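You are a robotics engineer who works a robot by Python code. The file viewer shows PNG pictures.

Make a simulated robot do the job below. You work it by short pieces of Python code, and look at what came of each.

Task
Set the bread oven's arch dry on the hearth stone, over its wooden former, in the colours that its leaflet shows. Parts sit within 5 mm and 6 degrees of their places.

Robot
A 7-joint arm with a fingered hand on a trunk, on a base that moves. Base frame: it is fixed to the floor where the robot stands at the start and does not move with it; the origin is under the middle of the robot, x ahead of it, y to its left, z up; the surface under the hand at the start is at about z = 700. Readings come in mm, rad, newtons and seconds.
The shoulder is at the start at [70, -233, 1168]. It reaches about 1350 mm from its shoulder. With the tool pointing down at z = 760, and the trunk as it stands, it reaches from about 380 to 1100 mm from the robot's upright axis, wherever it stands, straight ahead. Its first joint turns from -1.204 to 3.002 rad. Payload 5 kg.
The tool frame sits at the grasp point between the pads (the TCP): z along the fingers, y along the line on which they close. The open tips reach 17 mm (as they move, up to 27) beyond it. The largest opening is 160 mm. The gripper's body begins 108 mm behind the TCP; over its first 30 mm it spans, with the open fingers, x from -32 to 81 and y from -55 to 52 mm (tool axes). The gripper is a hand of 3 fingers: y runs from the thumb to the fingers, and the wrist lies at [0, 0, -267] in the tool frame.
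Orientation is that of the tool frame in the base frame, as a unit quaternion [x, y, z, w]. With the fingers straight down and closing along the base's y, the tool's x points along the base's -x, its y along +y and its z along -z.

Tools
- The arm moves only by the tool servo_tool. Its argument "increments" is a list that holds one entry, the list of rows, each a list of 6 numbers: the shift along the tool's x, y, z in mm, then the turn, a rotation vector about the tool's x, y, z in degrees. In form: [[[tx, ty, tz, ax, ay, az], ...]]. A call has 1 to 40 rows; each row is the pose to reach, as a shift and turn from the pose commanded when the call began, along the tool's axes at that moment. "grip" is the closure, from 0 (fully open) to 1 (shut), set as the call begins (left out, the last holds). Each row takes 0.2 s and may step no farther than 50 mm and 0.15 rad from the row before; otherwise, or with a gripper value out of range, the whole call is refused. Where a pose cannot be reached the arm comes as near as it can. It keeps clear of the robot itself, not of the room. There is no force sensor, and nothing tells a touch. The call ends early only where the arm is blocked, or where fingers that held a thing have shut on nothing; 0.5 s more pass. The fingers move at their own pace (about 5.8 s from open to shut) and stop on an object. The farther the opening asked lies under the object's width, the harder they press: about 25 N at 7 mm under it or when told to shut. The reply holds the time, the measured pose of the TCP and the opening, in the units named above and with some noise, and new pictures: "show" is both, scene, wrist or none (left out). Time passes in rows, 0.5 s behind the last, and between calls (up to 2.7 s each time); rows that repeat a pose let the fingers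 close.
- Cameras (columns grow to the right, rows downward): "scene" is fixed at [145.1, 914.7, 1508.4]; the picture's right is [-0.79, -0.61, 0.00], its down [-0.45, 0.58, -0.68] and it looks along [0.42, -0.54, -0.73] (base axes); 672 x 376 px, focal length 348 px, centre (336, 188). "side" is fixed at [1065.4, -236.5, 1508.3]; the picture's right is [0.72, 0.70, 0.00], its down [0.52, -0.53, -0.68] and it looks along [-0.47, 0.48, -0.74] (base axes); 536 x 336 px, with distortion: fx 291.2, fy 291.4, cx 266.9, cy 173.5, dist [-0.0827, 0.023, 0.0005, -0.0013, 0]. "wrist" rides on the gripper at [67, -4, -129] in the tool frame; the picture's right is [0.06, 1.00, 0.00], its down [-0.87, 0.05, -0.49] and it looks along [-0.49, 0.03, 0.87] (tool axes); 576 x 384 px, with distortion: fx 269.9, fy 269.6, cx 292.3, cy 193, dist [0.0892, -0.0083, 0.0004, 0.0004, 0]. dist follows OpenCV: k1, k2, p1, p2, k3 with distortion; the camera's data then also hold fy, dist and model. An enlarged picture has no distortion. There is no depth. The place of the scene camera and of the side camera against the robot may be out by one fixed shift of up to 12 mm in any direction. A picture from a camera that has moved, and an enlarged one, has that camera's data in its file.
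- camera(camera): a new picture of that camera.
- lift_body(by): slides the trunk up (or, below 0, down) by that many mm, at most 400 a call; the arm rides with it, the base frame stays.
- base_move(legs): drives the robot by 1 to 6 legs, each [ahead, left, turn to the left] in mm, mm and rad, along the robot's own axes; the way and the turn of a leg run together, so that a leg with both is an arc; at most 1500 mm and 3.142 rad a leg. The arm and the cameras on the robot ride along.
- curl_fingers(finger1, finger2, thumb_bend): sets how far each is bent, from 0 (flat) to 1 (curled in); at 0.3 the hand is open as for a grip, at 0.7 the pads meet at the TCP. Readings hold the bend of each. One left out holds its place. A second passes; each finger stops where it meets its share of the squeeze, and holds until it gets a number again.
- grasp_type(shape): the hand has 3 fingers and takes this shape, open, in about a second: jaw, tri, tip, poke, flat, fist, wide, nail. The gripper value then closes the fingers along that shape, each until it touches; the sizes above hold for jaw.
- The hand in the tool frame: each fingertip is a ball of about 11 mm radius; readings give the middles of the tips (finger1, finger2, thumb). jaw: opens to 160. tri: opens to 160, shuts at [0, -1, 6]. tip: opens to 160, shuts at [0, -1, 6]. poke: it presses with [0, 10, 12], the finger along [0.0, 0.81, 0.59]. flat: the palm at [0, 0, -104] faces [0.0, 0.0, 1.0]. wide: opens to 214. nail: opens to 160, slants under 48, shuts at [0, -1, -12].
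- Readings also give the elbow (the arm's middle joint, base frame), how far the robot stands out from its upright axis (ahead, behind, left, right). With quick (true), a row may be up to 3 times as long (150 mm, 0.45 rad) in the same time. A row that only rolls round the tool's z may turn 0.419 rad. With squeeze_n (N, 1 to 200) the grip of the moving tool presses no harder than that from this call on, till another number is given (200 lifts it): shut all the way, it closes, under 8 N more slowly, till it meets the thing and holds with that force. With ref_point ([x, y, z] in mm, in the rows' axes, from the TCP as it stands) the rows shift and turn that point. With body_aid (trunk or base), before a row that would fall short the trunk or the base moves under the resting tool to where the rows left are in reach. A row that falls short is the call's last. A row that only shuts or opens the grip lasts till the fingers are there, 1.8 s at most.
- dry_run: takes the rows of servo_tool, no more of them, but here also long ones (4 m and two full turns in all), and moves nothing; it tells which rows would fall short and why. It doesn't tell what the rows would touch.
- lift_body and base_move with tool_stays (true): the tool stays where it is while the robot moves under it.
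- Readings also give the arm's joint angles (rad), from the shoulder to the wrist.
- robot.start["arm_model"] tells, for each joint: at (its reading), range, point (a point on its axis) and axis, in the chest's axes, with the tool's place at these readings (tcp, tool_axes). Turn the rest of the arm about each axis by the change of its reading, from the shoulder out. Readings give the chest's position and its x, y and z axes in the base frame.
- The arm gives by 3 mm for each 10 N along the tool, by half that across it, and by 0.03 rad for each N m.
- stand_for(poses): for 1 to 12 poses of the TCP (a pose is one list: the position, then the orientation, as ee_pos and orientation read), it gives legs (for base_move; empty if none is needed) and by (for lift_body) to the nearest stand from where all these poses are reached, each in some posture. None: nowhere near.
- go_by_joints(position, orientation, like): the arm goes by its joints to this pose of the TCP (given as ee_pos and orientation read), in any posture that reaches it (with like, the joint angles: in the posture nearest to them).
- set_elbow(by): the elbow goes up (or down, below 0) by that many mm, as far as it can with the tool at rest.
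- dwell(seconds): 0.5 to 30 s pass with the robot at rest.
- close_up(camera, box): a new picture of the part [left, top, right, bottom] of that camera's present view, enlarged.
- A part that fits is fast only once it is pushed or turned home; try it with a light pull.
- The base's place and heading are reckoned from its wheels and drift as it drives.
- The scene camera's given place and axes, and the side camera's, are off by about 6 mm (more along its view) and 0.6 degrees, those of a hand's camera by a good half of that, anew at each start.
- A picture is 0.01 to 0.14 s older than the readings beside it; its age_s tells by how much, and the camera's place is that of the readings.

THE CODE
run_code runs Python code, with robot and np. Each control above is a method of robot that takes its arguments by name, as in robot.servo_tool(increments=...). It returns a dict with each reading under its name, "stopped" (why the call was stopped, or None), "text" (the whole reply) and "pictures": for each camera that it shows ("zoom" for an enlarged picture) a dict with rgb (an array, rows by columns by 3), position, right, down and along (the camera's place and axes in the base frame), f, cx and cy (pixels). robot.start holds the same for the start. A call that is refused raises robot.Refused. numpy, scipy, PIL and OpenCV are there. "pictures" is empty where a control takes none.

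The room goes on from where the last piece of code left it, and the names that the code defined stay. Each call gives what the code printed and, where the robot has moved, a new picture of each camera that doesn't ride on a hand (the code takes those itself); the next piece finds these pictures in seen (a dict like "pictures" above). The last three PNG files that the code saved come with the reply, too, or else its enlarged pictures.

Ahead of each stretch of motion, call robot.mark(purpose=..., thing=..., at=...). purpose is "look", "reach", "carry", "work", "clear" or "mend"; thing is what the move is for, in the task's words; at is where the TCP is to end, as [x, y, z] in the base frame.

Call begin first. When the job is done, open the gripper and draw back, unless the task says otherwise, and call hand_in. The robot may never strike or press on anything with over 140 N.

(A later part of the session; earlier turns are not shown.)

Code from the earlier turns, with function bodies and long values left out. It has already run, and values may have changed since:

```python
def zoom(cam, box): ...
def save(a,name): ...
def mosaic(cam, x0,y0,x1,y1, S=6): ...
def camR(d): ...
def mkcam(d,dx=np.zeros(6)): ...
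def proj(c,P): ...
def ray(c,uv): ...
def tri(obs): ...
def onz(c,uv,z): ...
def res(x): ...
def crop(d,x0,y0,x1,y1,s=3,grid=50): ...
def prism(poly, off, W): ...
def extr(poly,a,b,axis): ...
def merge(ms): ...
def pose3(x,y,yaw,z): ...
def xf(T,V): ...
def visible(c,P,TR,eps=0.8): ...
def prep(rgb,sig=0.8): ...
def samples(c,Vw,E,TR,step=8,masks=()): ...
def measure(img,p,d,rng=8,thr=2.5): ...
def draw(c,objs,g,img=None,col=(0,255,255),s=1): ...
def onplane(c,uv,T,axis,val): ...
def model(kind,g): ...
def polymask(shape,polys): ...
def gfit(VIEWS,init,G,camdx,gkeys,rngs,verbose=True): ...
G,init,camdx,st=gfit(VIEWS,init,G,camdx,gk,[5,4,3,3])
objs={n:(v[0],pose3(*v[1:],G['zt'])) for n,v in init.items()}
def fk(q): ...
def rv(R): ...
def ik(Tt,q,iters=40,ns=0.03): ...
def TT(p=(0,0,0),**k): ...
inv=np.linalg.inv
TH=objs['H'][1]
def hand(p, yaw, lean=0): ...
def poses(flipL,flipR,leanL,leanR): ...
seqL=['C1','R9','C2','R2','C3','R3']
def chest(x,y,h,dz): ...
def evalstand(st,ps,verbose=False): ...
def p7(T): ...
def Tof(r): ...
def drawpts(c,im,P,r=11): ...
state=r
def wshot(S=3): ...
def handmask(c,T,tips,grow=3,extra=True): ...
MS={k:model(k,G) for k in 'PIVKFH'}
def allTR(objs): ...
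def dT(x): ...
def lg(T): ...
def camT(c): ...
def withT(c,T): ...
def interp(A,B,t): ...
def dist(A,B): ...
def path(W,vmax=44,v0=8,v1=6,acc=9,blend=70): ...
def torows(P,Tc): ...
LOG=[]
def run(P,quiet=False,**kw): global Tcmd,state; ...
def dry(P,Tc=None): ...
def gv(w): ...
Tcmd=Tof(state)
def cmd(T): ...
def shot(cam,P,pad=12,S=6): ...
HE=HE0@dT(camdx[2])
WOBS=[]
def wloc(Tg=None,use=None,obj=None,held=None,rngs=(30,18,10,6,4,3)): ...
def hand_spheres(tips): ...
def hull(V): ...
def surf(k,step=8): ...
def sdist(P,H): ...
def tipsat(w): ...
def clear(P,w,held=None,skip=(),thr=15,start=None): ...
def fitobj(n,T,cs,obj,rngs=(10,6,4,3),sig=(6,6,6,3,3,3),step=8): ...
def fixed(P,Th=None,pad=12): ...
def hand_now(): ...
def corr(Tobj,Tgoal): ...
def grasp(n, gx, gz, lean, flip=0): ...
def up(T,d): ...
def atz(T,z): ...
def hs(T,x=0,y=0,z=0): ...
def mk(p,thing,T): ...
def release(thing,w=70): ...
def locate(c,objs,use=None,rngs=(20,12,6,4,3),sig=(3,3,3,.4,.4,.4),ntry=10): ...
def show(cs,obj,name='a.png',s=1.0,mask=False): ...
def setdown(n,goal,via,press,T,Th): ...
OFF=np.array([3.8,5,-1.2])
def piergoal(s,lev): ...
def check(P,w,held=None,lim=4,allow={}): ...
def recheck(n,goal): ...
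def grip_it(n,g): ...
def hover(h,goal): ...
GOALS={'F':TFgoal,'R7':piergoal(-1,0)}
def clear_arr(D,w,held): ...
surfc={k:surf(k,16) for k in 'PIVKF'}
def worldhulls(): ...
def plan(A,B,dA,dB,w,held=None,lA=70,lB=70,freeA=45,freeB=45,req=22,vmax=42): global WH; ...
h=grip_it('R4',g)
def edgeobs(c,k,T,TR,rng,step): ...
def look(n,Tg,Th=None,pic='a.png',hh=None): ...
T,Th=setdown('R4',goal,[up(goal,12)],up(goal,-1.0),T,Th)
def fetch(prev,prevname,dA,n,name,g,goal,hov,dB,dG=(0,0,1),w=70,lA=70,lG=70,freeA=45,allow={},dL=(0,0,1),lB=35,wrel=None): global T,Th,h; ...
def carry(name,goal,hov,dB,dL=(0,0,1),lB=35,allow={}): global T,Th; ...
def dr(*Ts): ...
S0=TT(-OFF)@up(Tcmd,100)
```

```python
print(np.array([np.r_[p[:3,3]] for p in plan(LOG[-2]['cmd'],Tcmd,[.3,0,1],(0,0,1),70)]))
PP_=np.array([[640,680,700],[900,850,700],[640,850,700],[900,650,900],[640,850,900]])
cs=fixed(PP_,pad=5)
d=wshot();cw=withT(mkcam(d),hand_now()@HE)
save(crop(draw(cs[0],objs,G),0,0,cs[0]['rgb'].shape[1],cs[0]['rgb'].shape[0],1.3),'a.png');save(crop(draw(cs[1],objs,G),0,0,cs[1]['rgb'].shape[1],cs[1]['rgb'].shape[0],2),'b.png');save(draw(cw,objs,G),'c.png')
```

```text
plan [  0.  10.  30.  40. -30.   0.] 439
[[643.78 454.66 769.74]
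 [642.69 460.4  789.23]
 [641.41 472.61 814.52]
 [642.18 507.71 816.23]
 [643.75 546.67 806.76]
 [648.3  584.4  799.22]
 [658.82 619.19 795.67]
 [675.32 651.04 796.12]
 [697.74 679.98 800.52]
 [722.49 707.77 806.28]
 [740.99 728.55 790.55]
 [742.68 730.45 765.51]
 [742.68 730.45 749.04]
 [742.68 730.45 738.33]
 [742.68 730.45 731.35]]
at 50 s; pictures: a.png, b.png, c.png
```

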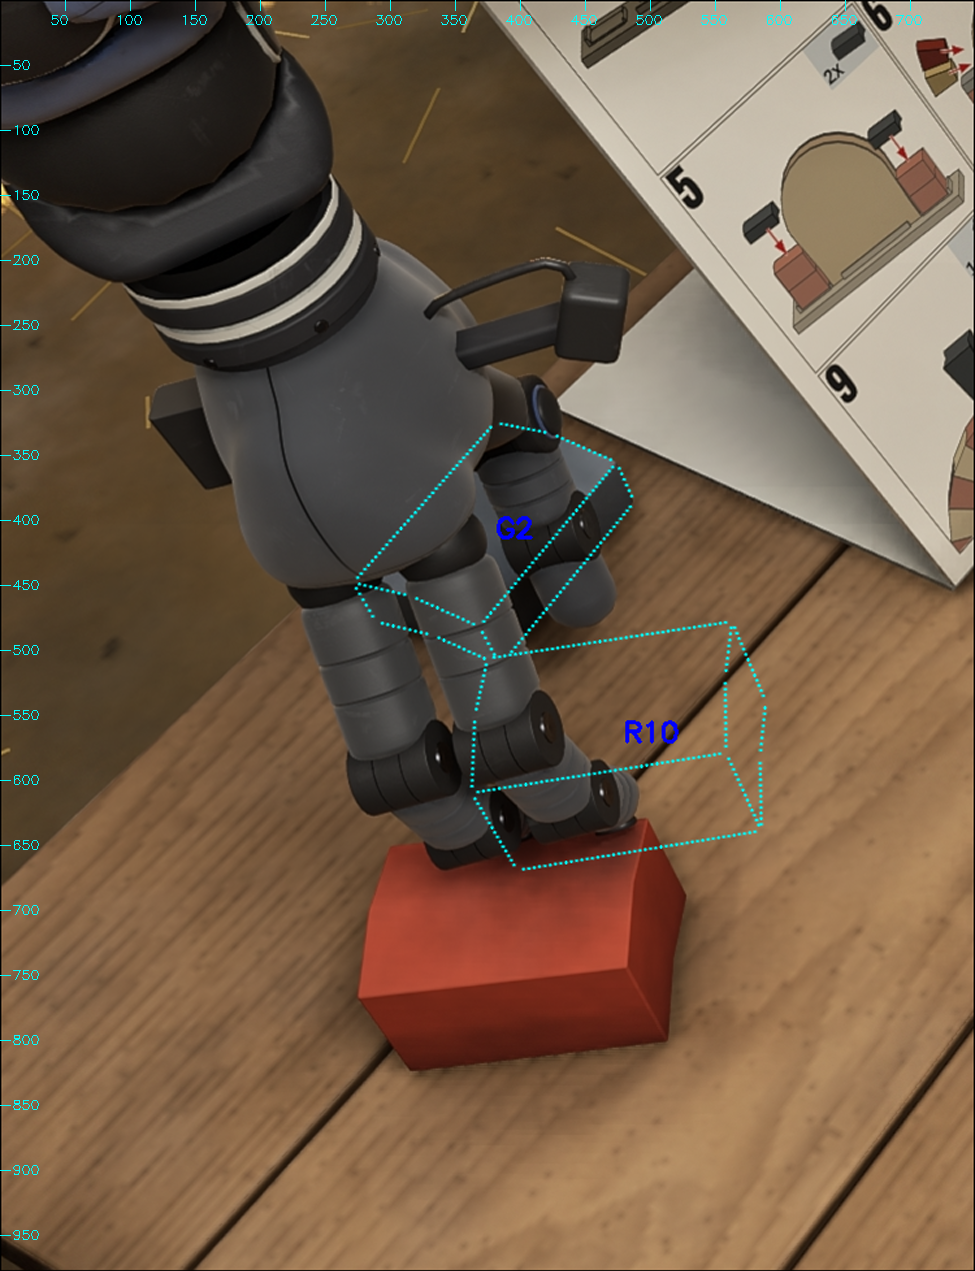

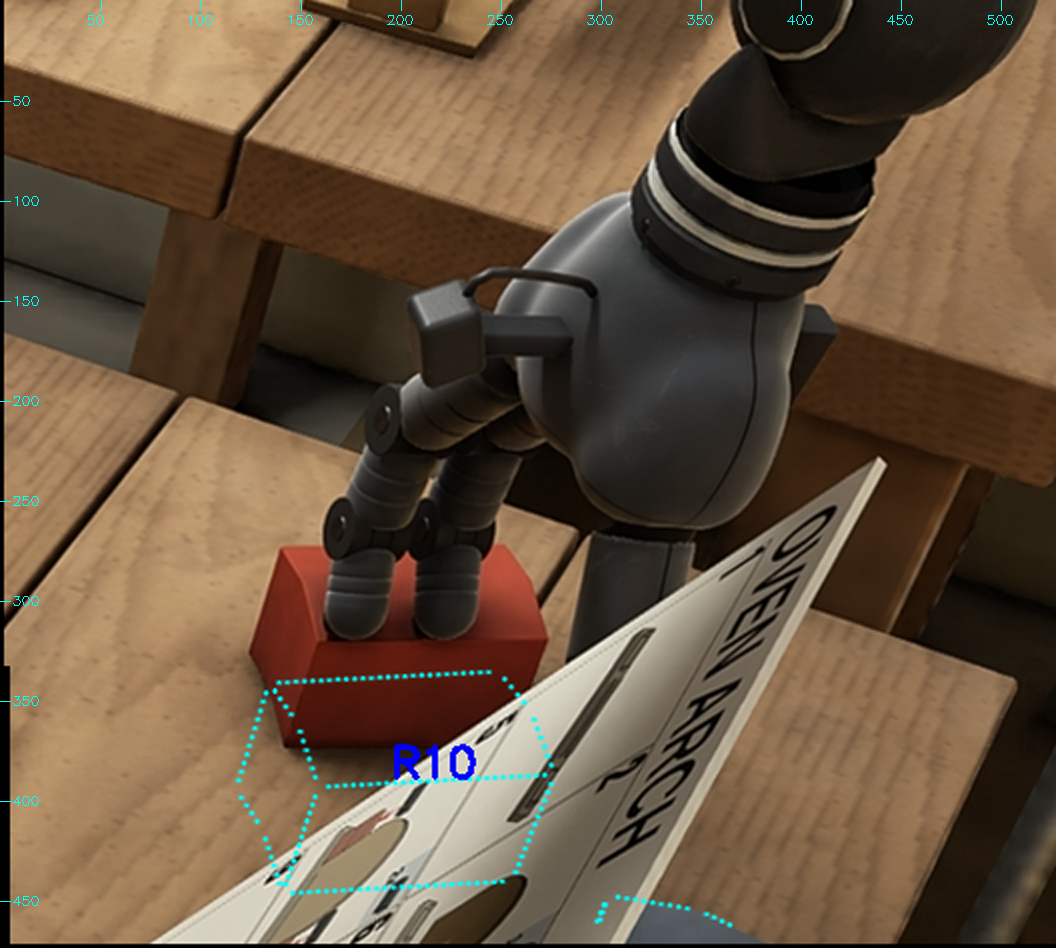

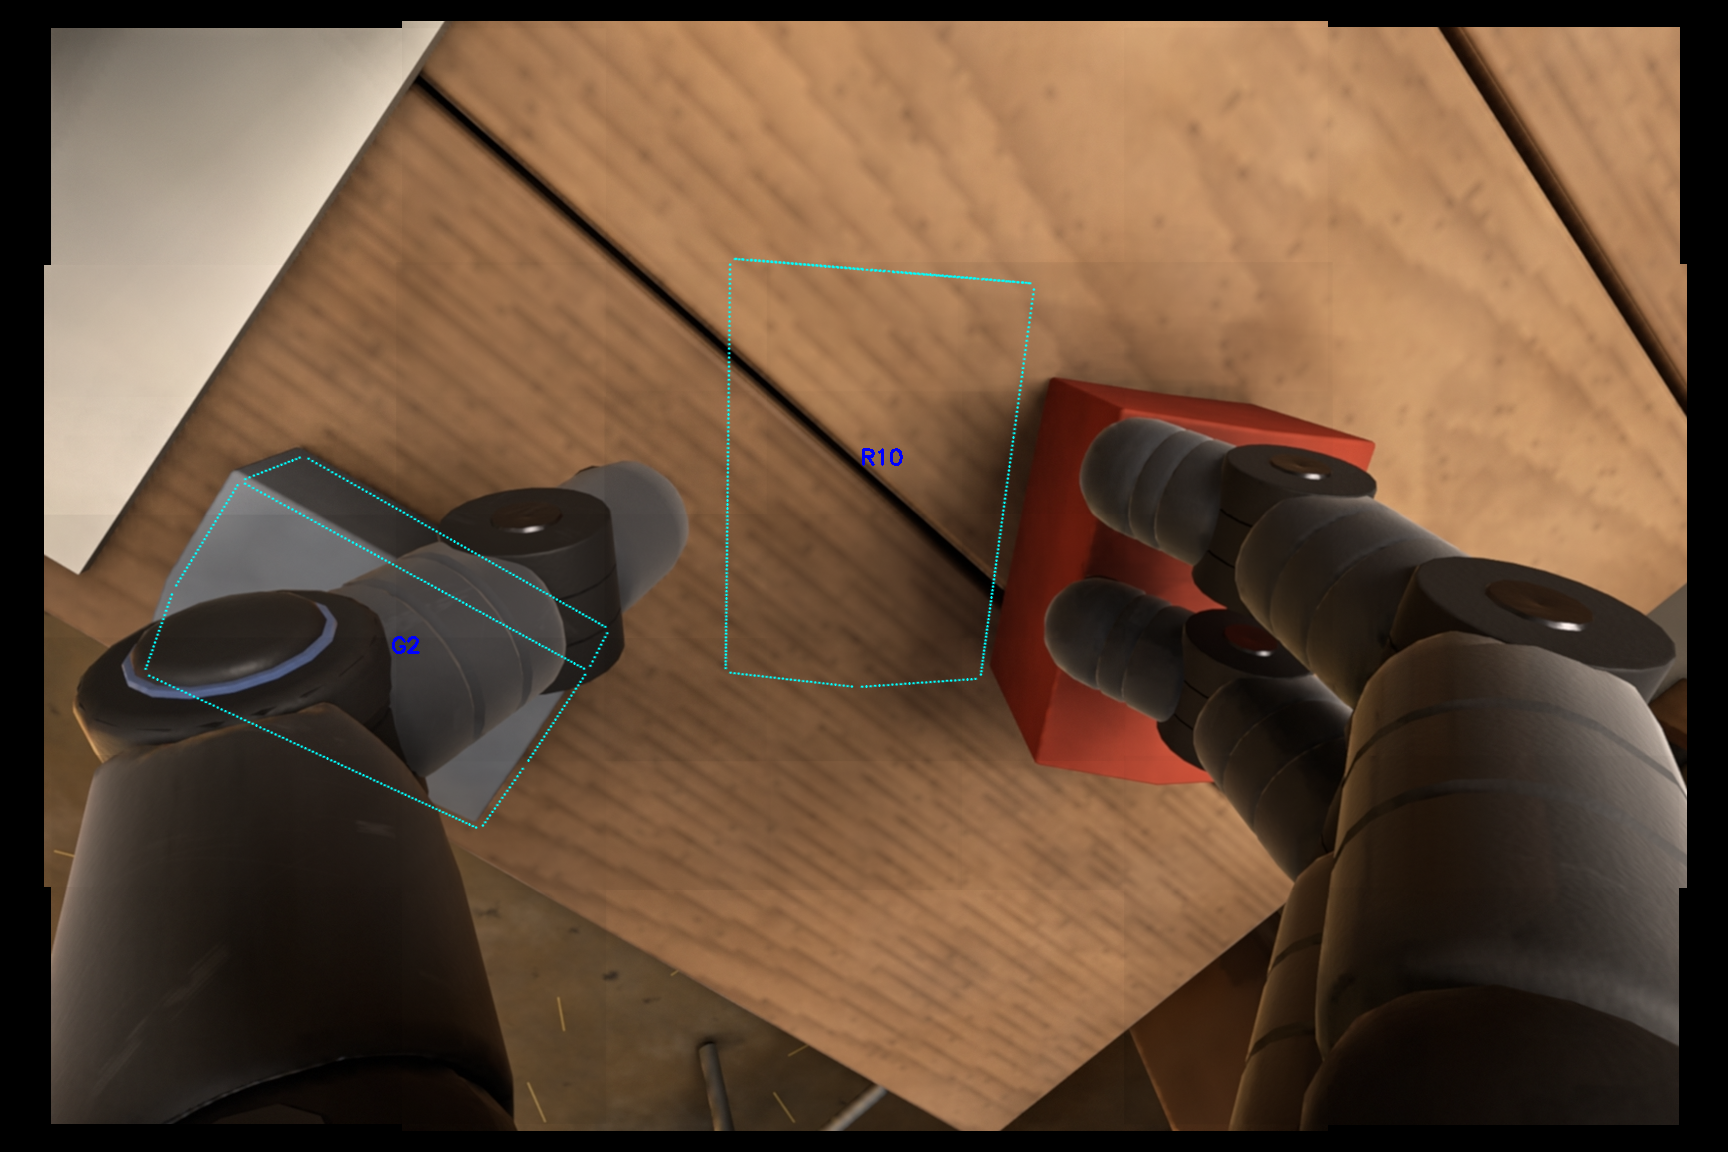

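```python
a,b,c_,d=[onz(cs[0],np.array(u)/1.3,748) for u in [(391,846),(647,819),(627,967),(358,997)]];p=(a+b+c_+d)/4;v=a+d-b-c_
Tn=pose3(p[0],p[1],np.degrees(np.arctan2(v[1],v[0])),G['zt'])
Tn,stt,sd=fitobj('R10',Tn,cs,objs);print(lg(Tn),stt,lg(objs['R10'][1]));objs['R10']=('P',Tn)
S0=TT(-OFF)@up(Tcmd,75)
for ln_ in(6,8,10,12):
    g_=grasp('R10',2,26,ln_);h_=('R10',inv(g_)@objs['R10'][1]);gp_=cmd(piergoal(1,1)@inv(h_[1]))
    print('R10',ln_,dr(S0,up(g_,70),g_),clear([gp_],70,h_,start=hs(gp_,15,0,40)))
```

```text
[699.38 789.43 700.4   -0.09  -0.29  45.48] [(107, 0.11), (43, 0.21)] [736.88 723.16 700.64   0.     0.    48.93]
R10 6 ok {('held', 'F'): (4.1, 0), ('held', 'R4'): (0.1, 0), ('hand', 'F'): (11.4, 0)}
R10 8 ok {('held', 'F'): (4.1, 0), ('held', 'R4'): (0.1, 0)}
R10 10 ok {('held', 'F'): (4.1, 0), ('held', 'R4'): (0.1, 0)}
R10 12  row 3 (row 3: the arm would meet the robot's body; short by 35.0 mm and 0.0 rad; the last pose is in reach with the trunk moved by -50.0 mm; with body_aid the robot looks f {('held', 'F'): (4.1, 0), ('held', 'R4'): (0.1, 0)}
at 50 s; pictures: scene, side
```

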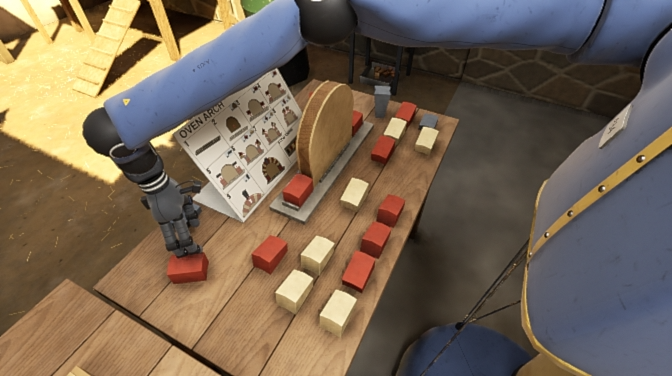

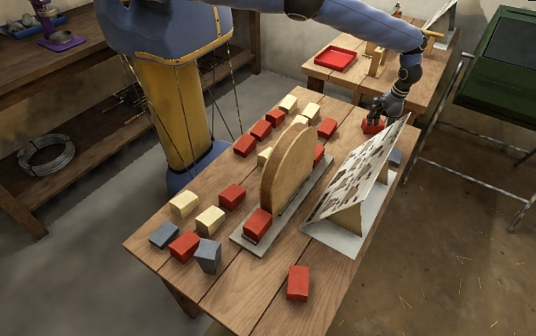

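```python
print(dry([Tcmd]),xf(Tcmd,np.array(state['fingertips'])))
g=grasp('R10',2,26,8)
P=path([Tcmd,up(Tcmd,80),cmd(up(g,80)),cmd(up(g,55))],vmax=25,blend=25);print(dry(P))
mk('mend','red pier brick',cmd(g));run(P)
T,Th=look('R10',objs['R10'][1]);print(lg(inv(Tn)@T),'hand vs plan',lg(inv(up(g,55))@Th));print(state['robot x, y, heading'],state['chest position'])
```

```text
every row is in reach
fingertips at the last pose, as now bent (base frame): [[696.0, 747.0, 729.0], [717.0, 769.0, 728.0], [776.0, 697.0, 727.0]] [[697.21 748.74 728.81]
 [718.29 770.66 728.33]
 [777.81 698.76 726.72]]
every row is in reach
fingertips at the last pose, as now bent (base frame): [[660.0, 816.0, 783.0], [682.0, 836.0, 783.0], [736.0, 761.0, 782.0]]
t 52.9 rows 9 pos [702.8, 794.6, 785.9] err [-2.2  -1.84 -0.25  0.03  0.15  0.05] w 70.0 q [1.602, -0.267, -2.103, 0.857, -1.29, 0.435, 0.536] chest z 1287.1
wloc (56, 0.24, 0.89) true-cmd [-1.24 -4.54 -3.92] [ 0.09 -0.33  0.22]
R10 [(31, 0.75), (28, 1.04), (32, 0.19), (50, 0.17)] meas-true [0.13 2.27 1.58]
[ 0.26 -1.54  0.07 -1.23 -2.37  0.39] hand vs plan [-2.06 -0.41  2.77 -0.01 -0.02 -0.39]
[-78.0, 413.6, 0.186] [-71.9, 413.3, 1287.1]
at 53 s; pictures: scene, side, a.png
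```

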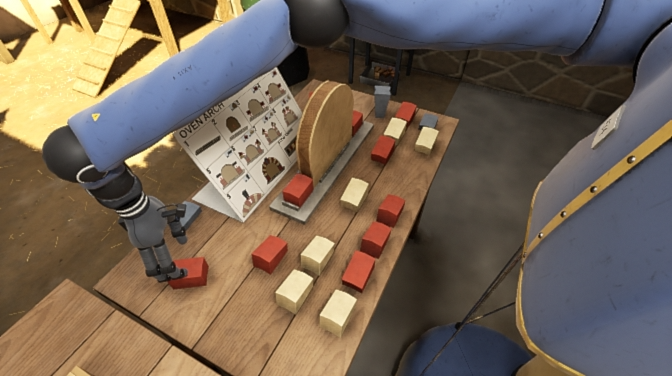

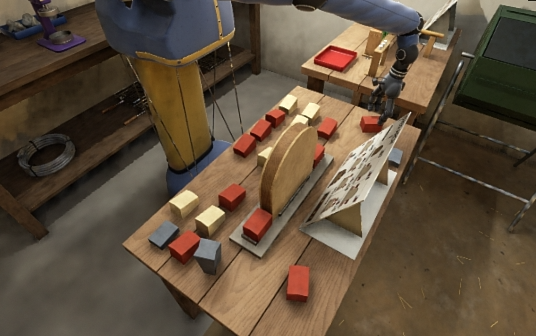

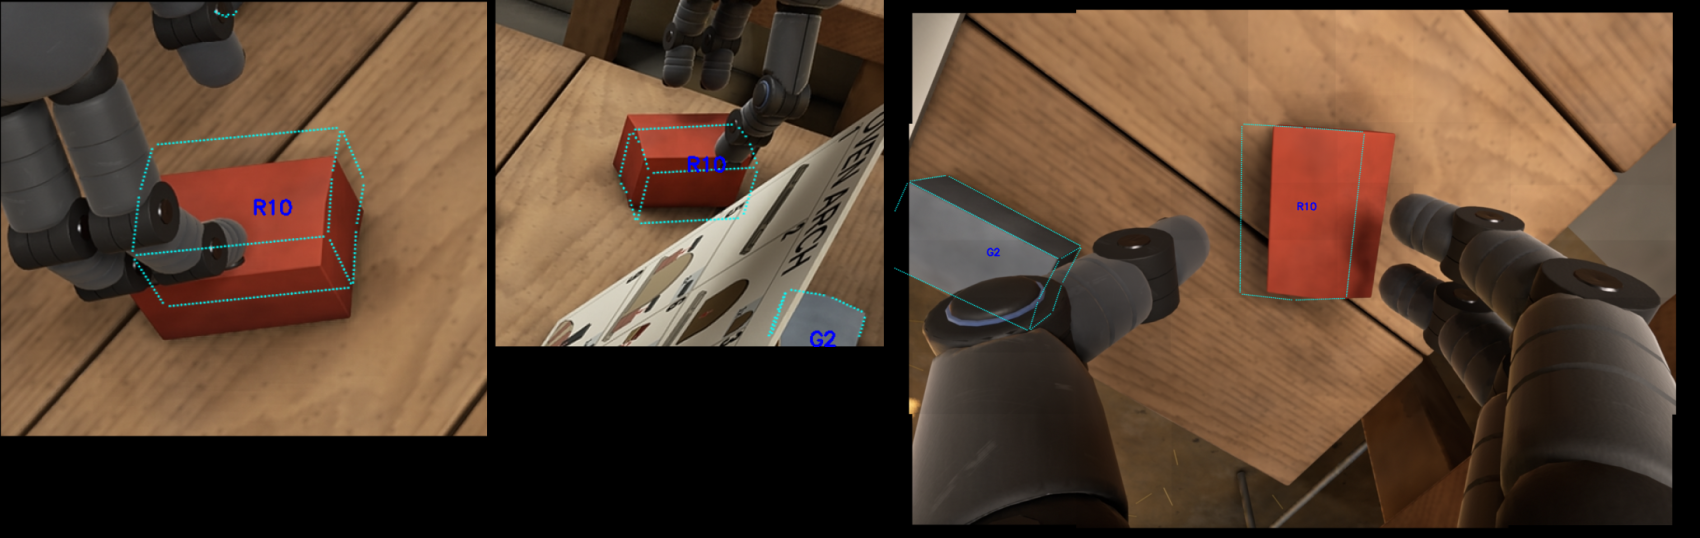

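```python
def findflat(n,cs,span=18):
    T0_=objs[n][1];yaw=np.degrees(np.arctan2(T0_[1,0],T0_[0,0]));best=None
    st=[(0,0)]+[(a,b) for a in(-span,-span/2,0,span/2,span) for b in(-span,-span/2,0,span/2,span) if a or b]
    for a,b in st:
        T_,stt,sd=fitobj(n,pose3(T0_[0,3]+a,T0_[1,3]+b,yaw,G['zt']),cs,objs,sig=(10,10,.03,.02,.02,5))
        if stt=='unseen':continue
        sc=sum(m/(0.3+e) for m,e in stt)
        if best is None or sc>best[0]:best=(sc,T_,stt)
        if (a,b)==(0,0) and max(e for m,e in stt if m>=min(25,max(s_[0] for s_ in stt)))<0.45 and sum(m for m,e in stt)>50:break
    print('found',n,best[2],'shift',lg(inv(T0_)@best[1]));return best[1]
objs['R10']=('P',Tn)
cs=fixed(xf(Tn,MS['P'][0]),pad=22)
Tn2=findflat('R10',cs);objs['R10']=('P',Tn2);print(lg(Tn2));show(cs,objs)
g=grasp('R10',2,26,8);print(dr(up(g,50),g))
```

```text
found R10 [(106, 0.26), (54, 0.31)] shift [-1.55 14.78  0.31  0.18  0.22 -0.08]
[687.75 798.69 700.65  -0.    -0.    45.4 ]
ok
at 53 s; pictures: scene, side, a.png
```

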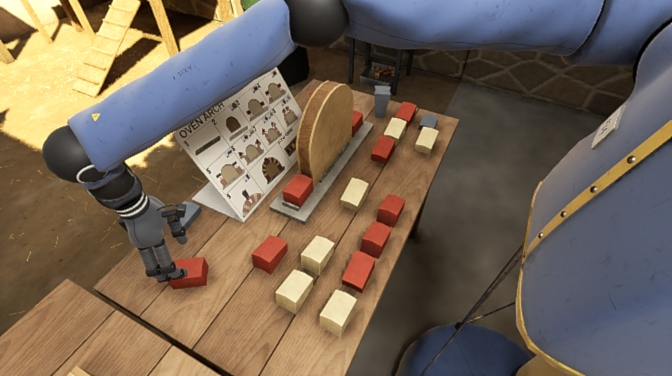

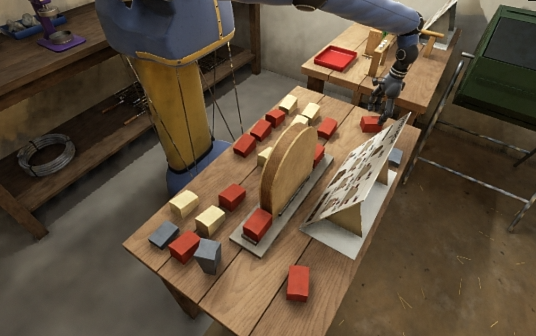

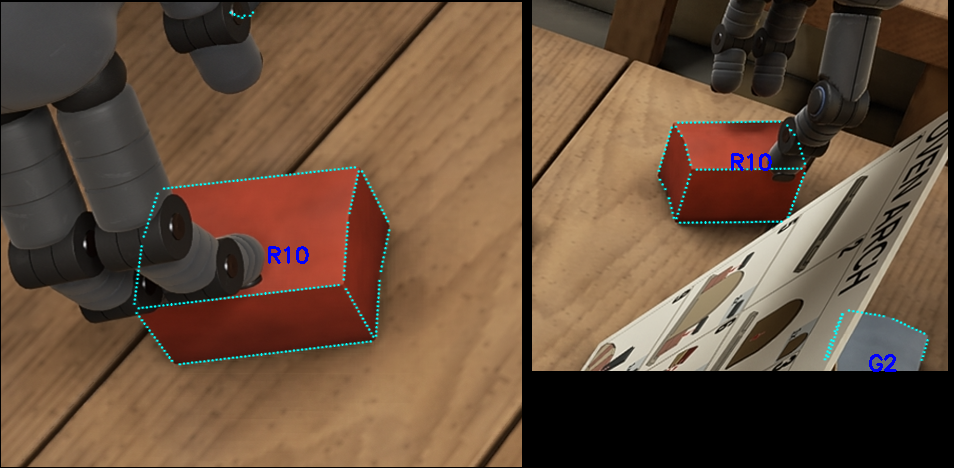

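```python
plan.__defaults__=(None,70,70,45,45,32,40)
def clear_arr(D,w,held):
    S=hand_spheres(tipsat(w));X=S[:,:3];rad=S[:,3]
    if held:
        Y=xf(held[1],surfc[objs[held[0]][0]]);X=np.vstack([X,Y]);rad=np.r_[rad,np.zeros(len(Y))]
    D=np.array(D);W=np.einsum('nij,mj->nmi',D[:,:3,:3],X)+(D[:,None,:3,3]-OFF)
    d=np.full(len(D),60.);d=np.minimum(d,(W[...,2]-rad).min(1)-700.3)
    lo=(W-rad[:,None]).min(1);hi=(W+rad[:,None]).max(1)
    for n,H,a,b in WH:
        if held and n==held[0]:continue
        m=((lo<b+40)&(hi>a-40)).all(1)
        if m.any(): d[m]=np.minimum(d[m],((W[m]@H[:,:3].T+H[:,3]).max(2)-rad).min(1))
    return d
P=path([Tcmd,cmd(up(g,48)),cmd(g)],vmax=14,v0=5,blend=10);check(P,76)
mk('reach','red pier brick',cmd(g));run(P,grip=gv(78))
h=grip_it('R10',g);goal=GOALS['R10']=piergoal(1,1)
carry('red pier brick',goal,(5,0,12),[.4,0,1])
```

```text
6 {('hand', 'R10'): (10.7, 1), ('hand', 'table'): (12.8, 5)} every row is in reach
t 54.5 rows 6 pos [689.8, 803.3, 730.0] err [-3.74 -2.41 -1.39 -0.09  0.17 -0.14] w 77.1 q [1.525, -0.304, -2.133, 0.782, -1.262, 0.415, 0.529] chest z 1287.1
wloc (148, 0.28, 0.89) true-cmd [-3.66 -2.86 -1.7 ] [-0.14  0.08 -0.1 ]
hand vs plan [-2.01  1.4   2.64  0.03  0.15  0.11] meas-true [-0.07  0.45  0.31]
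t 56.3 rows 1 pos [690.3, 803.0, 729.8] err [-3.24 -2.71 -1.59  0.06  0.1  -0.14] w 47.8 q [1.525, -0.304, -2.131, 0.784, -1.26, 0.415, 0.529] chest z 1287.1
in hand [(185, 0.12)] [-0.25  0.45  0.53 -0.32  0.08  0.06]
plan [  5. -15.   0.   0.   0.   0.] 431
15 {('held', 'table'): (7.8, 0), ('held', 'F'): (8.6, 14), ('held', 'R4'): (11.7, 14)} every row is in reach
t 60.5 rows 15 pos [640.7, 457.3, 812.4] err [-2.76 -0.76  0.13 -0.23  0.28 -0.07] w 47.6 q [1.843, 0.307, -2.229, 1.822, -1.103, 0.106, -0.115] chest z 1287.2
wloc (287, 0.24, 0.77) true-cmd [-3.68 -3.46 -0.15] [-0.18  0.21  0.01]
R10 [(65, 0.28), (43, 0.27), (123, 0.13), (254, 0.14)] meas-true [0.93 2.89 0.4 ]
vs goal [ 6.31 -0.06 10.3   0.25 -0.04  0.09] slip [ 0.04  0.17 -0.24 -0.02 -0.13  0.1 ]
at 60 s; pictures: scene, side, a.png
```

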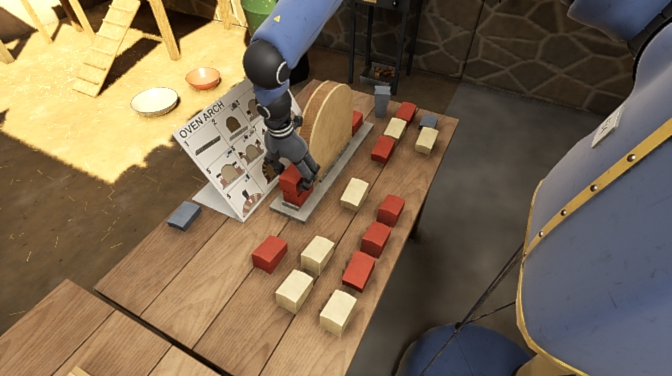

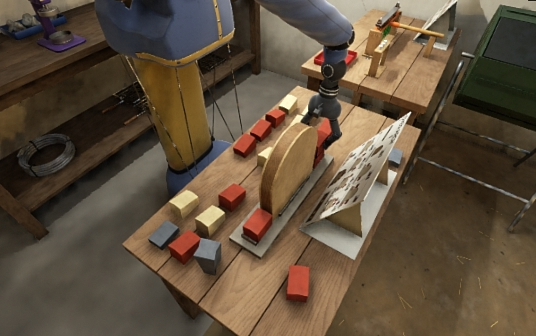

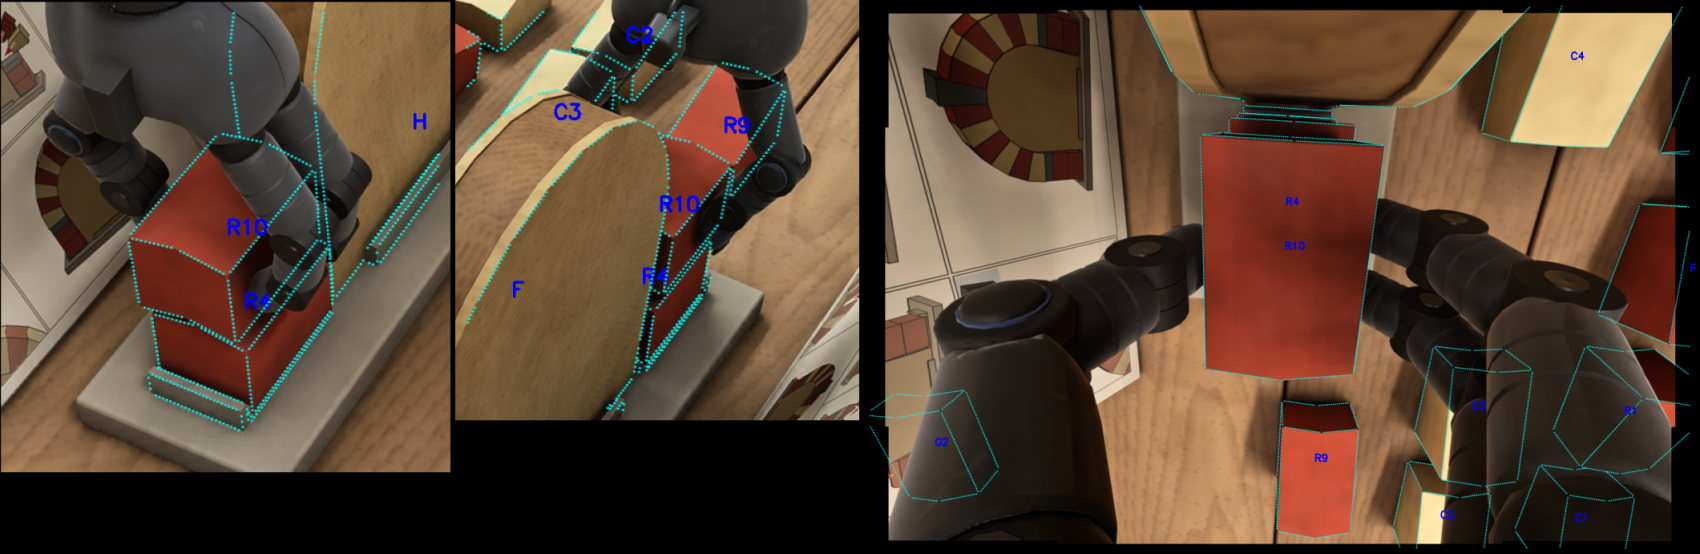

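```python
T,Th=setdown('R10',goal,[up(goal,4)],up(goal,-0.8),T,Th)
```

```text
t 61.4 rows 3 pos [643.5, 449.9, 802.2] err [-0.95 -1.95  1.03 -0.15  0.46  0.03] w 47.6 q [1.834, 0.312, -2.244, 1.819, -1.087, 0.094, -0.122] chest z 1287.6
wloc (189, 0.24, 0.84) true-cmd [-3.1  -3.87  0.93] [-0.2   0.45  0.13]
R10 [(65, 0.27), (36, 0.51), (124, 0.16), (190, 0.17)] meas-true [2.27 2.08 0.41]
vs goal [-0.69 -0.18  0.35  0.32  0.38  0.1 ] slip [-0.25  0.09  0.27  0.07  0.43 -0.01]
at 61 s; pictures: scene, side, a.png
```

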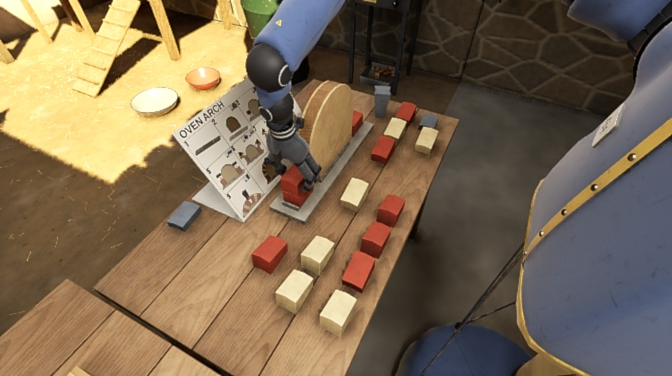

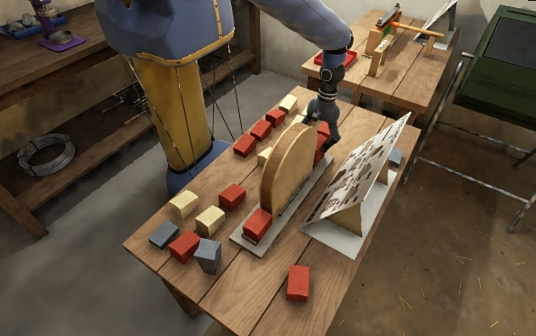

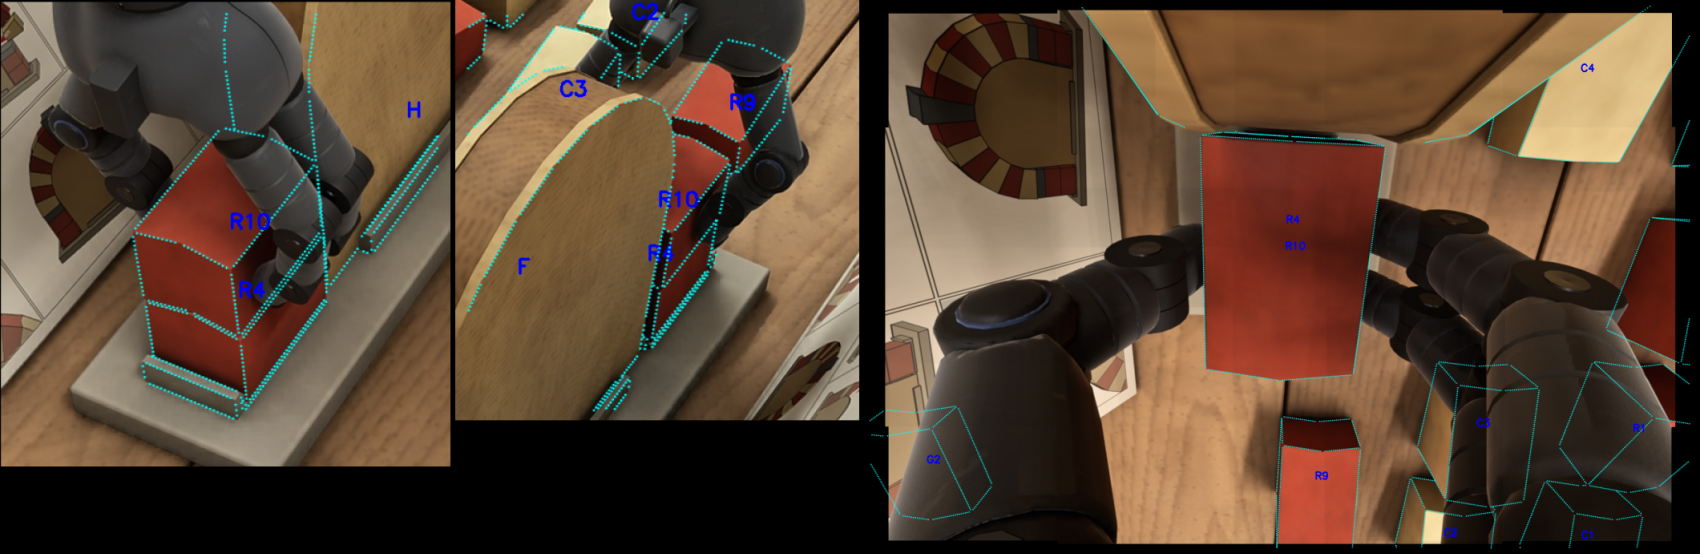

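```python
def fetch(prev,prevname,dA,n,name,gargs,goal,hov,dB,dG=(0,0,1),w=70,lA=70,pre=55,freeA=45,allow={},dL=(0,0,1),lB=35,wrel=None,go=True):
    global h,T,Th,g
    g=grasp(n,*gargs);dG=np.array(dG,float);dG/=dG[2]
    P=plan(Tcmd,cmd(hs(g,*(dG*pre))),dA,dG,w,lA=lA,lB=20,freeA=freeA,freeB=0);check(P,w,allow=allow)
    print('descent',clear([cmd(g)],w,start=P[-1]),dr(*[TT(-OFF)@p for p in P[::3]],g))
    if not go: return
    release(prevname,wrel or w);mk('reach',name,cmd(g));run(P,grip=gv(w))
    Tp=recheck(prev,GOALS[prev])
    if np.abs(lg(inv(objs[prev][1])@Tp)).max()<3: objs[prev]=(objs[prev][0],interp(objs[prev][1],Tp,0.8))
    else: raise RuntimeError('placed part moved')
    descend(n,gargs,dG,pre,w,allow)
    h=grip_it(n,g);GOALS[n]=goal
    carry(name,goal,hov,dB,dL,lB,allow)
def descend(n,gargs,dG,pre,w,allow={}):
    Tw,cw=wloc(hand_now(),use=[m for m in objs if m!='F'],rngs=(20,10,5,3));cw['k']=2
    T_,stt,sd=fitobj(n,objs[n][1],[cw],objs,rngs=(4,3),sig=(3,3,.1,.1,.1,2));e=lg(inv(objs[n][1])@T_);print('target',stt,e)
    if not(WOBS[-1]['st'][2]>0.55 and stt[0][1]<0.5 and np.abs(e).max()<2 and np.linalg.norm(Tw[:3,3]-hand_now()[:3,3])<5):
        show([cw],objs);raise RuntimeError('target not confirmed')
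    d=Tcmd[:3,3]-Tw[:3,3]-OFF
    P=path([Tcmd,TT(d)@cmd(hs(g,*(dG*(pre-14)))),TT(d)@cmd(g)],vmax=20,v0=8,v1=5,blend=8)
    run(P,grip=gv(w))
fetch('R10','red pier brick',[.3,0,1],'R8','red pier brick',(0,26,-10),piergoal(-1,1),(-5,0,12),[-.4,0,1])
```

```text
plan [ 70.  40.   0.  10. 200. -10.] 809
24 {('hand', 'R10'): (7.1, 1)} every row is in reach
descent {('hand', 'R8'): (8.0, 0), ('hand', 'table'): (12.2, 0)} ok
t 62.6 rows 1 pos [641.6, 449.2, 800.1] err [-2.85 -2.65 -1.07  0.29  0.08 -0.1 ] w 69.9 q [1.833, 0.316, -2.244, 1.826, -1.082, 0.082, -0.12] chest z 1287.7
t 67.9 rows 24 pos [910.3, 45.7, 786.2] err [-3.44 -2.41 -0.15  0.03  0.14 -0.17] w 69.7 q [1.658, 0.712, -2.197, 0.974, -1.143, 0.532, -1.702] chest z 1287.4
recheck R10 [(102, 0.12), (29, 0.14)] vs goal [-0.63 -0.2   0.41  0.16  0.22 -0.15] moved [ 0.06 -0.03  0.06 -0.16 -0.16 -0.25]
wloc (241, 0.42, 0.81) true-cmd [-3.08 -6.54 -0.85] [-0.01  0.3  -0.14]
target [(177, 0.13)] [-0.12 -0.01  0.   -0.    0.16 -0.05]
t 69.4 rows 5 pos [910.7, 45.8, 733.8] err [-2.32 -3.85  0.39  0.03  0.14 -0.17] w 69.7 q [1.583, 0.688, -2.19, 0.92, -1.091, 0.532, -1.703] chest z 1287.4
wloc (209, 0.46, 0.76) true-cmd [-1.89 -7.47  0.02] [ 0.1   0.19 -0.2 ]
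hand vs plan [ 1.28 -0.4  -1.11 -0.06 -0.19  0.21] meas-true [-0.43  3.62  0.37]
t 71.3 rows 1 pos [910.8, 45.6, 733.2] err [-2.22 -4.05 -0.21  0.03  0.14 -0.17] w 49.1 q [1.583, 0.688, -2.19, 0.922, -1.091, 0.531, -1.702] chest z 1287.4
in hand [(175, 0.16)] [-0.61 -0.44  0.71 -0.28  0.25 -0.12]
plan [-15. -15.   0.   0.   0.   0.] 301
12 {('held', 'table'): (5.7, 0), ('held', 'F'): (8.5, 11), ('held', 'R7'): (12.0, 11)} every row is in reach
t 74.0 rows 12 pos [713.3, 83.6, 818.1] err [-1.32 -2.11  2.28 -0.08  0.19  0.12] w 48.8 q [1.73, 1.096, -2.035, 1.731, -1.145, 0.168, -0.939] chest z 1285.2
wloc (270, 0.22, 0.82) true-cmd [-3.14 -6.16  2.59] [-0.12  0.23  0.24]
R8 [(40, 0.37), (63, 0.21), (114, 0.26), (260, 0.19)] meas-true [1.81 3.91 0.48]
vs goal [-6.05 -0.39 12.4   0.41 -0.12 -0.01] slip [ 0.11 -0.17 -0.2  -0.01 -0.17 -0.22]
at 74 s; pictures: scene, side, a.png
```

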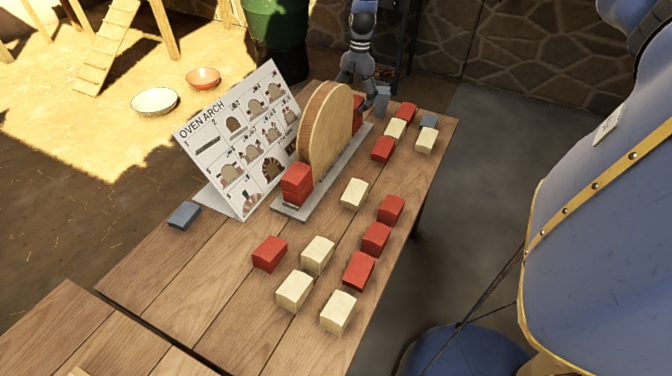

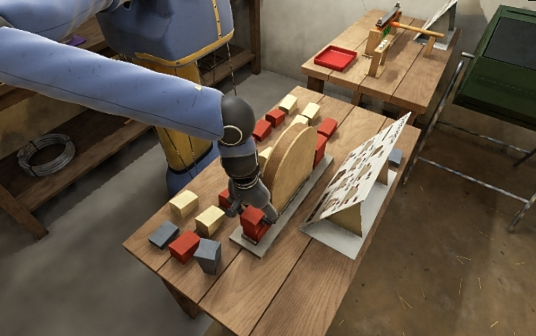

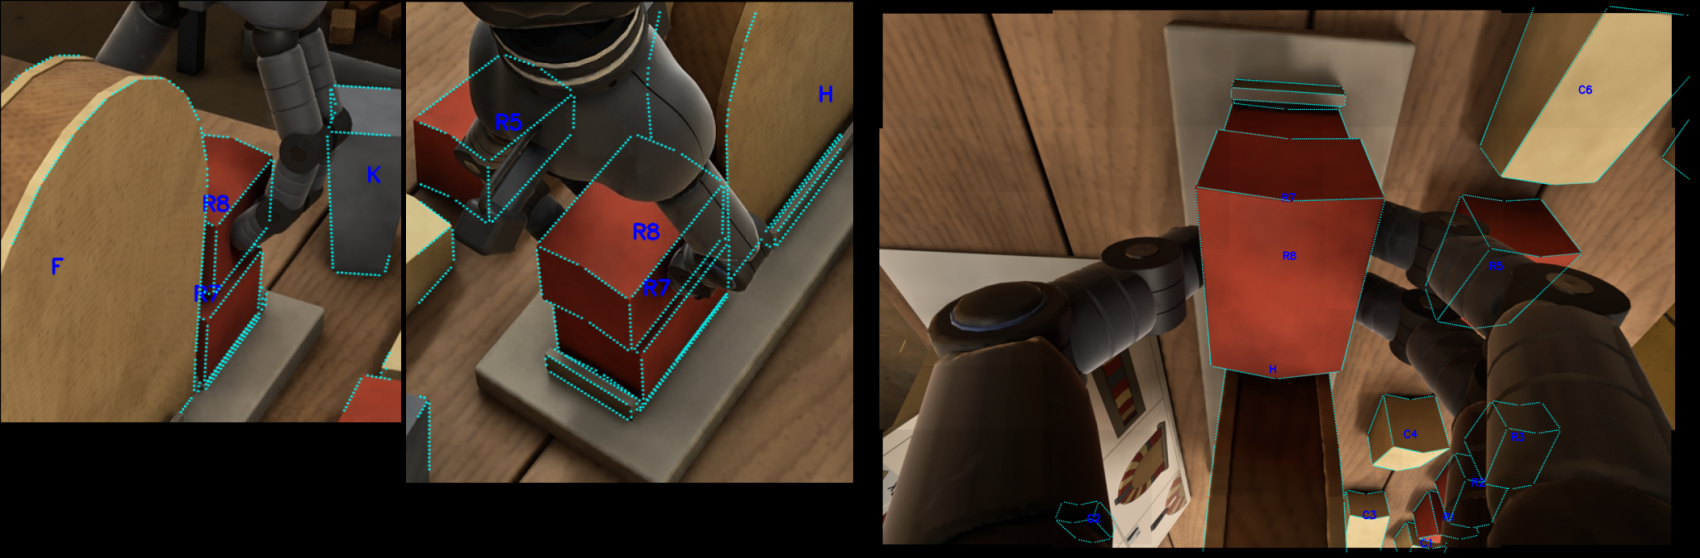

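```python
T,Th=setdown('R8',goal,[hs(goal,-.5,0,4)],hs(goal,-.5,0,-0.8),T,Th)
print(state['fingertips'])
for gx in(0,6,12):
  for w_ in(60,64,70,80):
    g_=grasp('G1',gx,15,-2)
    for off in (0,):
        g2=g_@TT([0,(w_-54)/2-3,0]);print(gx,w_,clear([cmd(g2)],w_,start=cmd(up(g2,60))))
for fl,ln_,gx in((0,0,0),(0,6,8),(0,10,10),(1,0,0),(1,-4,3)):
    g_=grasp('G2',gx,15,ln_,fl);print('G2',fl,ln_,clear([cmd(g_)],70,start=cmd(up(g_,40)),thr=40))
```

```text
Traceback (most recent call last):
  File "code42", line 2, in <module>
    T,Th=setdown('R8',goal,[hs(goal,-.5,0,4)],hs(goal,-.5,0,-0.8),T,Th)
         ~~~~~~~^^^^^^^^^^^^^^^^^^^^^^^^^^^^^^^^^^^^^^^^^^^^^^^^^^^^^^^
  File "code27", line 4, in setdown
    run(path([Tcmd]+[corr(T,v) for v in via]+[corr(T,press)],vmax=7,v0=4,v1=2.5,blend=4))
    ~~~^^^^^^^^^^^^^^^^^^^^^^^^^^^^^^^^^^^^^^^^^^^^^^^^^^^^^^^^^^^^^^^^^^^^^^^^^^^^^^^^^^
  File "code16", line 31, in run
    assert len(P)<=40,len(P)
           ^^^^^^^^^^
AssertionError: 55
at 74 s; pictures: none, as the robot has not moved
```

```python
def setdown(via,press):
    global T,Th
    n=h[0];goal=GOALS[n];assert dist(T,goal)<45,dist(T,goal)
    hh=inv(Th)@T
    run(path([Tcmd]+[corr(T,hs(goal,*v)) for v in via]+[corr(T,hs(goal,*press))],vmax=7,v0=4,v1=2.5,blend=4))
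    T,Th=look(n,hand_now()@hh);print('vs goal',hl(T,goal),'slip',lg(inv(hh)@inv(Th)@T))
def hl(T,goal): return np.r_[TH[:3,:3].T@(T[:3,3]-goal[:3,3]),TH[:3,:3].T@np.degrees(rv(T[:3,:3]@goal[:3,:3].T))]
del goal
setdown([(-.5,0,4)],(-.5,0,-.8))
print(state['fingertips'])
for gx in(0,6,12):
  for w_ in(60,64,70,80):
    g_=grasp('G1',gx,15,-2)
    g2=g_@TT([0,(w_-54)/2-3,0]);print(gx,w_,clear([cmd(g2)],w_,start=cmd(up(g2,60))))
for fl,ln_,gx in((0,0,0),(0,6,8),(0,10,10),(1,0,0),(1,-4,3)):
    g_=grasp('G2',gx,15,ln_,fl);print('G2',fl,ln_,clear([cmd(g_)],70,start=cmd(up(g_,40)),thr=40))
```

```text
t 75.2 rows 4 pos [709.7, 90.2, 804.4] err [-3.27 -0.91  1.79 -0.15  0.15 -0.25] w 48.8 q [1.71, 1.096, -2.033, 1.742, -1.121, 0.143, -0.922] chest z 1285.3
wloc (285, 0.22, 0.79) true-cmd [-3.89 -5.15  3.27] [-0.13 -0.04 -0.17]
R8 [(40, 0.22), (55, 0.3), (102, 0.2), (243, 0.14)] meas-true [ 0.45  4.2  -1.19]
vs goal [ 0.49  0.09  0.4  -0.39  0.1  -0.42] slip [ 0.04 -0.13  0.03 -0.08  0.04 -0.03]
[[14.8, 35.1, 5.7], [-15.1, 34.8, 6.3], [0.2, -35.8, 3.8]]
0 60 {('hand', 'R6'): (-4.8, 0), ('hand', 'G1'): (3.0, 0), ('hand', 'table'): (3.3, 0)}
0 64 {('hand', 'R6'): (-4.1, 0), ('hand', 'G1'): (3.5, 0), ('hand', 'table'): (3.3, 0)}
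0 70 {('hand', 'R6'): (-2.9, 0), ('hand', 'G1'): (3.5, 0), ('hand', 'table'): (3.3, 0)}
0 80 {('hand', 'R6'): (-0.9, 0), ('hand', 'G1'): (3.5, 0), ('hand', 'table'): (3.3, 0)}
6 60 {('hand', 'R6'): (-4.6, 0), ('hand', 'G1'): (3.0, 0), ('hand', 'table'): (3.3, 0)}
6 64 {('hand', 'R6'): (-3.8, 0), ('hand', 'G1'): (3.5, 0), ('hand', 'table'): (3.3, 0)}
6 70 {('hand', 'R6'): (-2.6, 0), ('hand', 'G1'): (3.5, 0), ('hand', 'table'): (3.3, 0)}
6 80 {('hand', 'R6'): (-0.6, 0), ('hand', 'G1'): (3.5, 0), ('hand', 'table'): (3.3, 0)}
12 60 {('hand', 'R6'): (-3.5, 0), ('hand', 'G1'): (3.0, 0), ('hand', 'table'): (3.3, 0)}
12 64 {('hand', 'R6'): (-3.2, 0), ('hand', 'G1'): (3.5, 0), ('hand', 'table'): (3.3, 0)}
12 70 {('hand', 'R6'): (-2.4, 0), ('hand', 'G1'): (3.5, 0), ('hand', 'table'): (3.3, 0)}
12 80 {('hand', 'R6'): (-0.3, 0), ('hand', 'G1'): (3.5, 0), ('hand', 'table'): (3.3, 0)}
G2 0 0 {('hand', 'table'): (3.8, 0), ('hand', 'leaf'): (-3.5, 0), ('hand', 'G2'): (8.0, 0)}
G2 0 6 {('hand', 'table'): (2.3, 0), ('hand', 'leaf'): (16.9, 0), ('hand', 'G2'): (8.0, 0)}
G2 0 10 {('hand', 'table'): (1.2, 0), ('hand', 'leaf'): (18.1, 0), ('hand', 'G2'): (8.0, 0)}
G2 1 0 {('hand', 'table'): (3.8, 0), ('hand', 'leaf'): (18.2, 0), ('hand', 'G2'): (8.0, 0)}
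G2 1 -4 {('hand', 'table'): (2.8, 0), ('hand', 'leaf'): (25.5, 0), ('hand', 'G2'): (8.0, 0)}
at 75 s; pictures: scene, side, a.png
```

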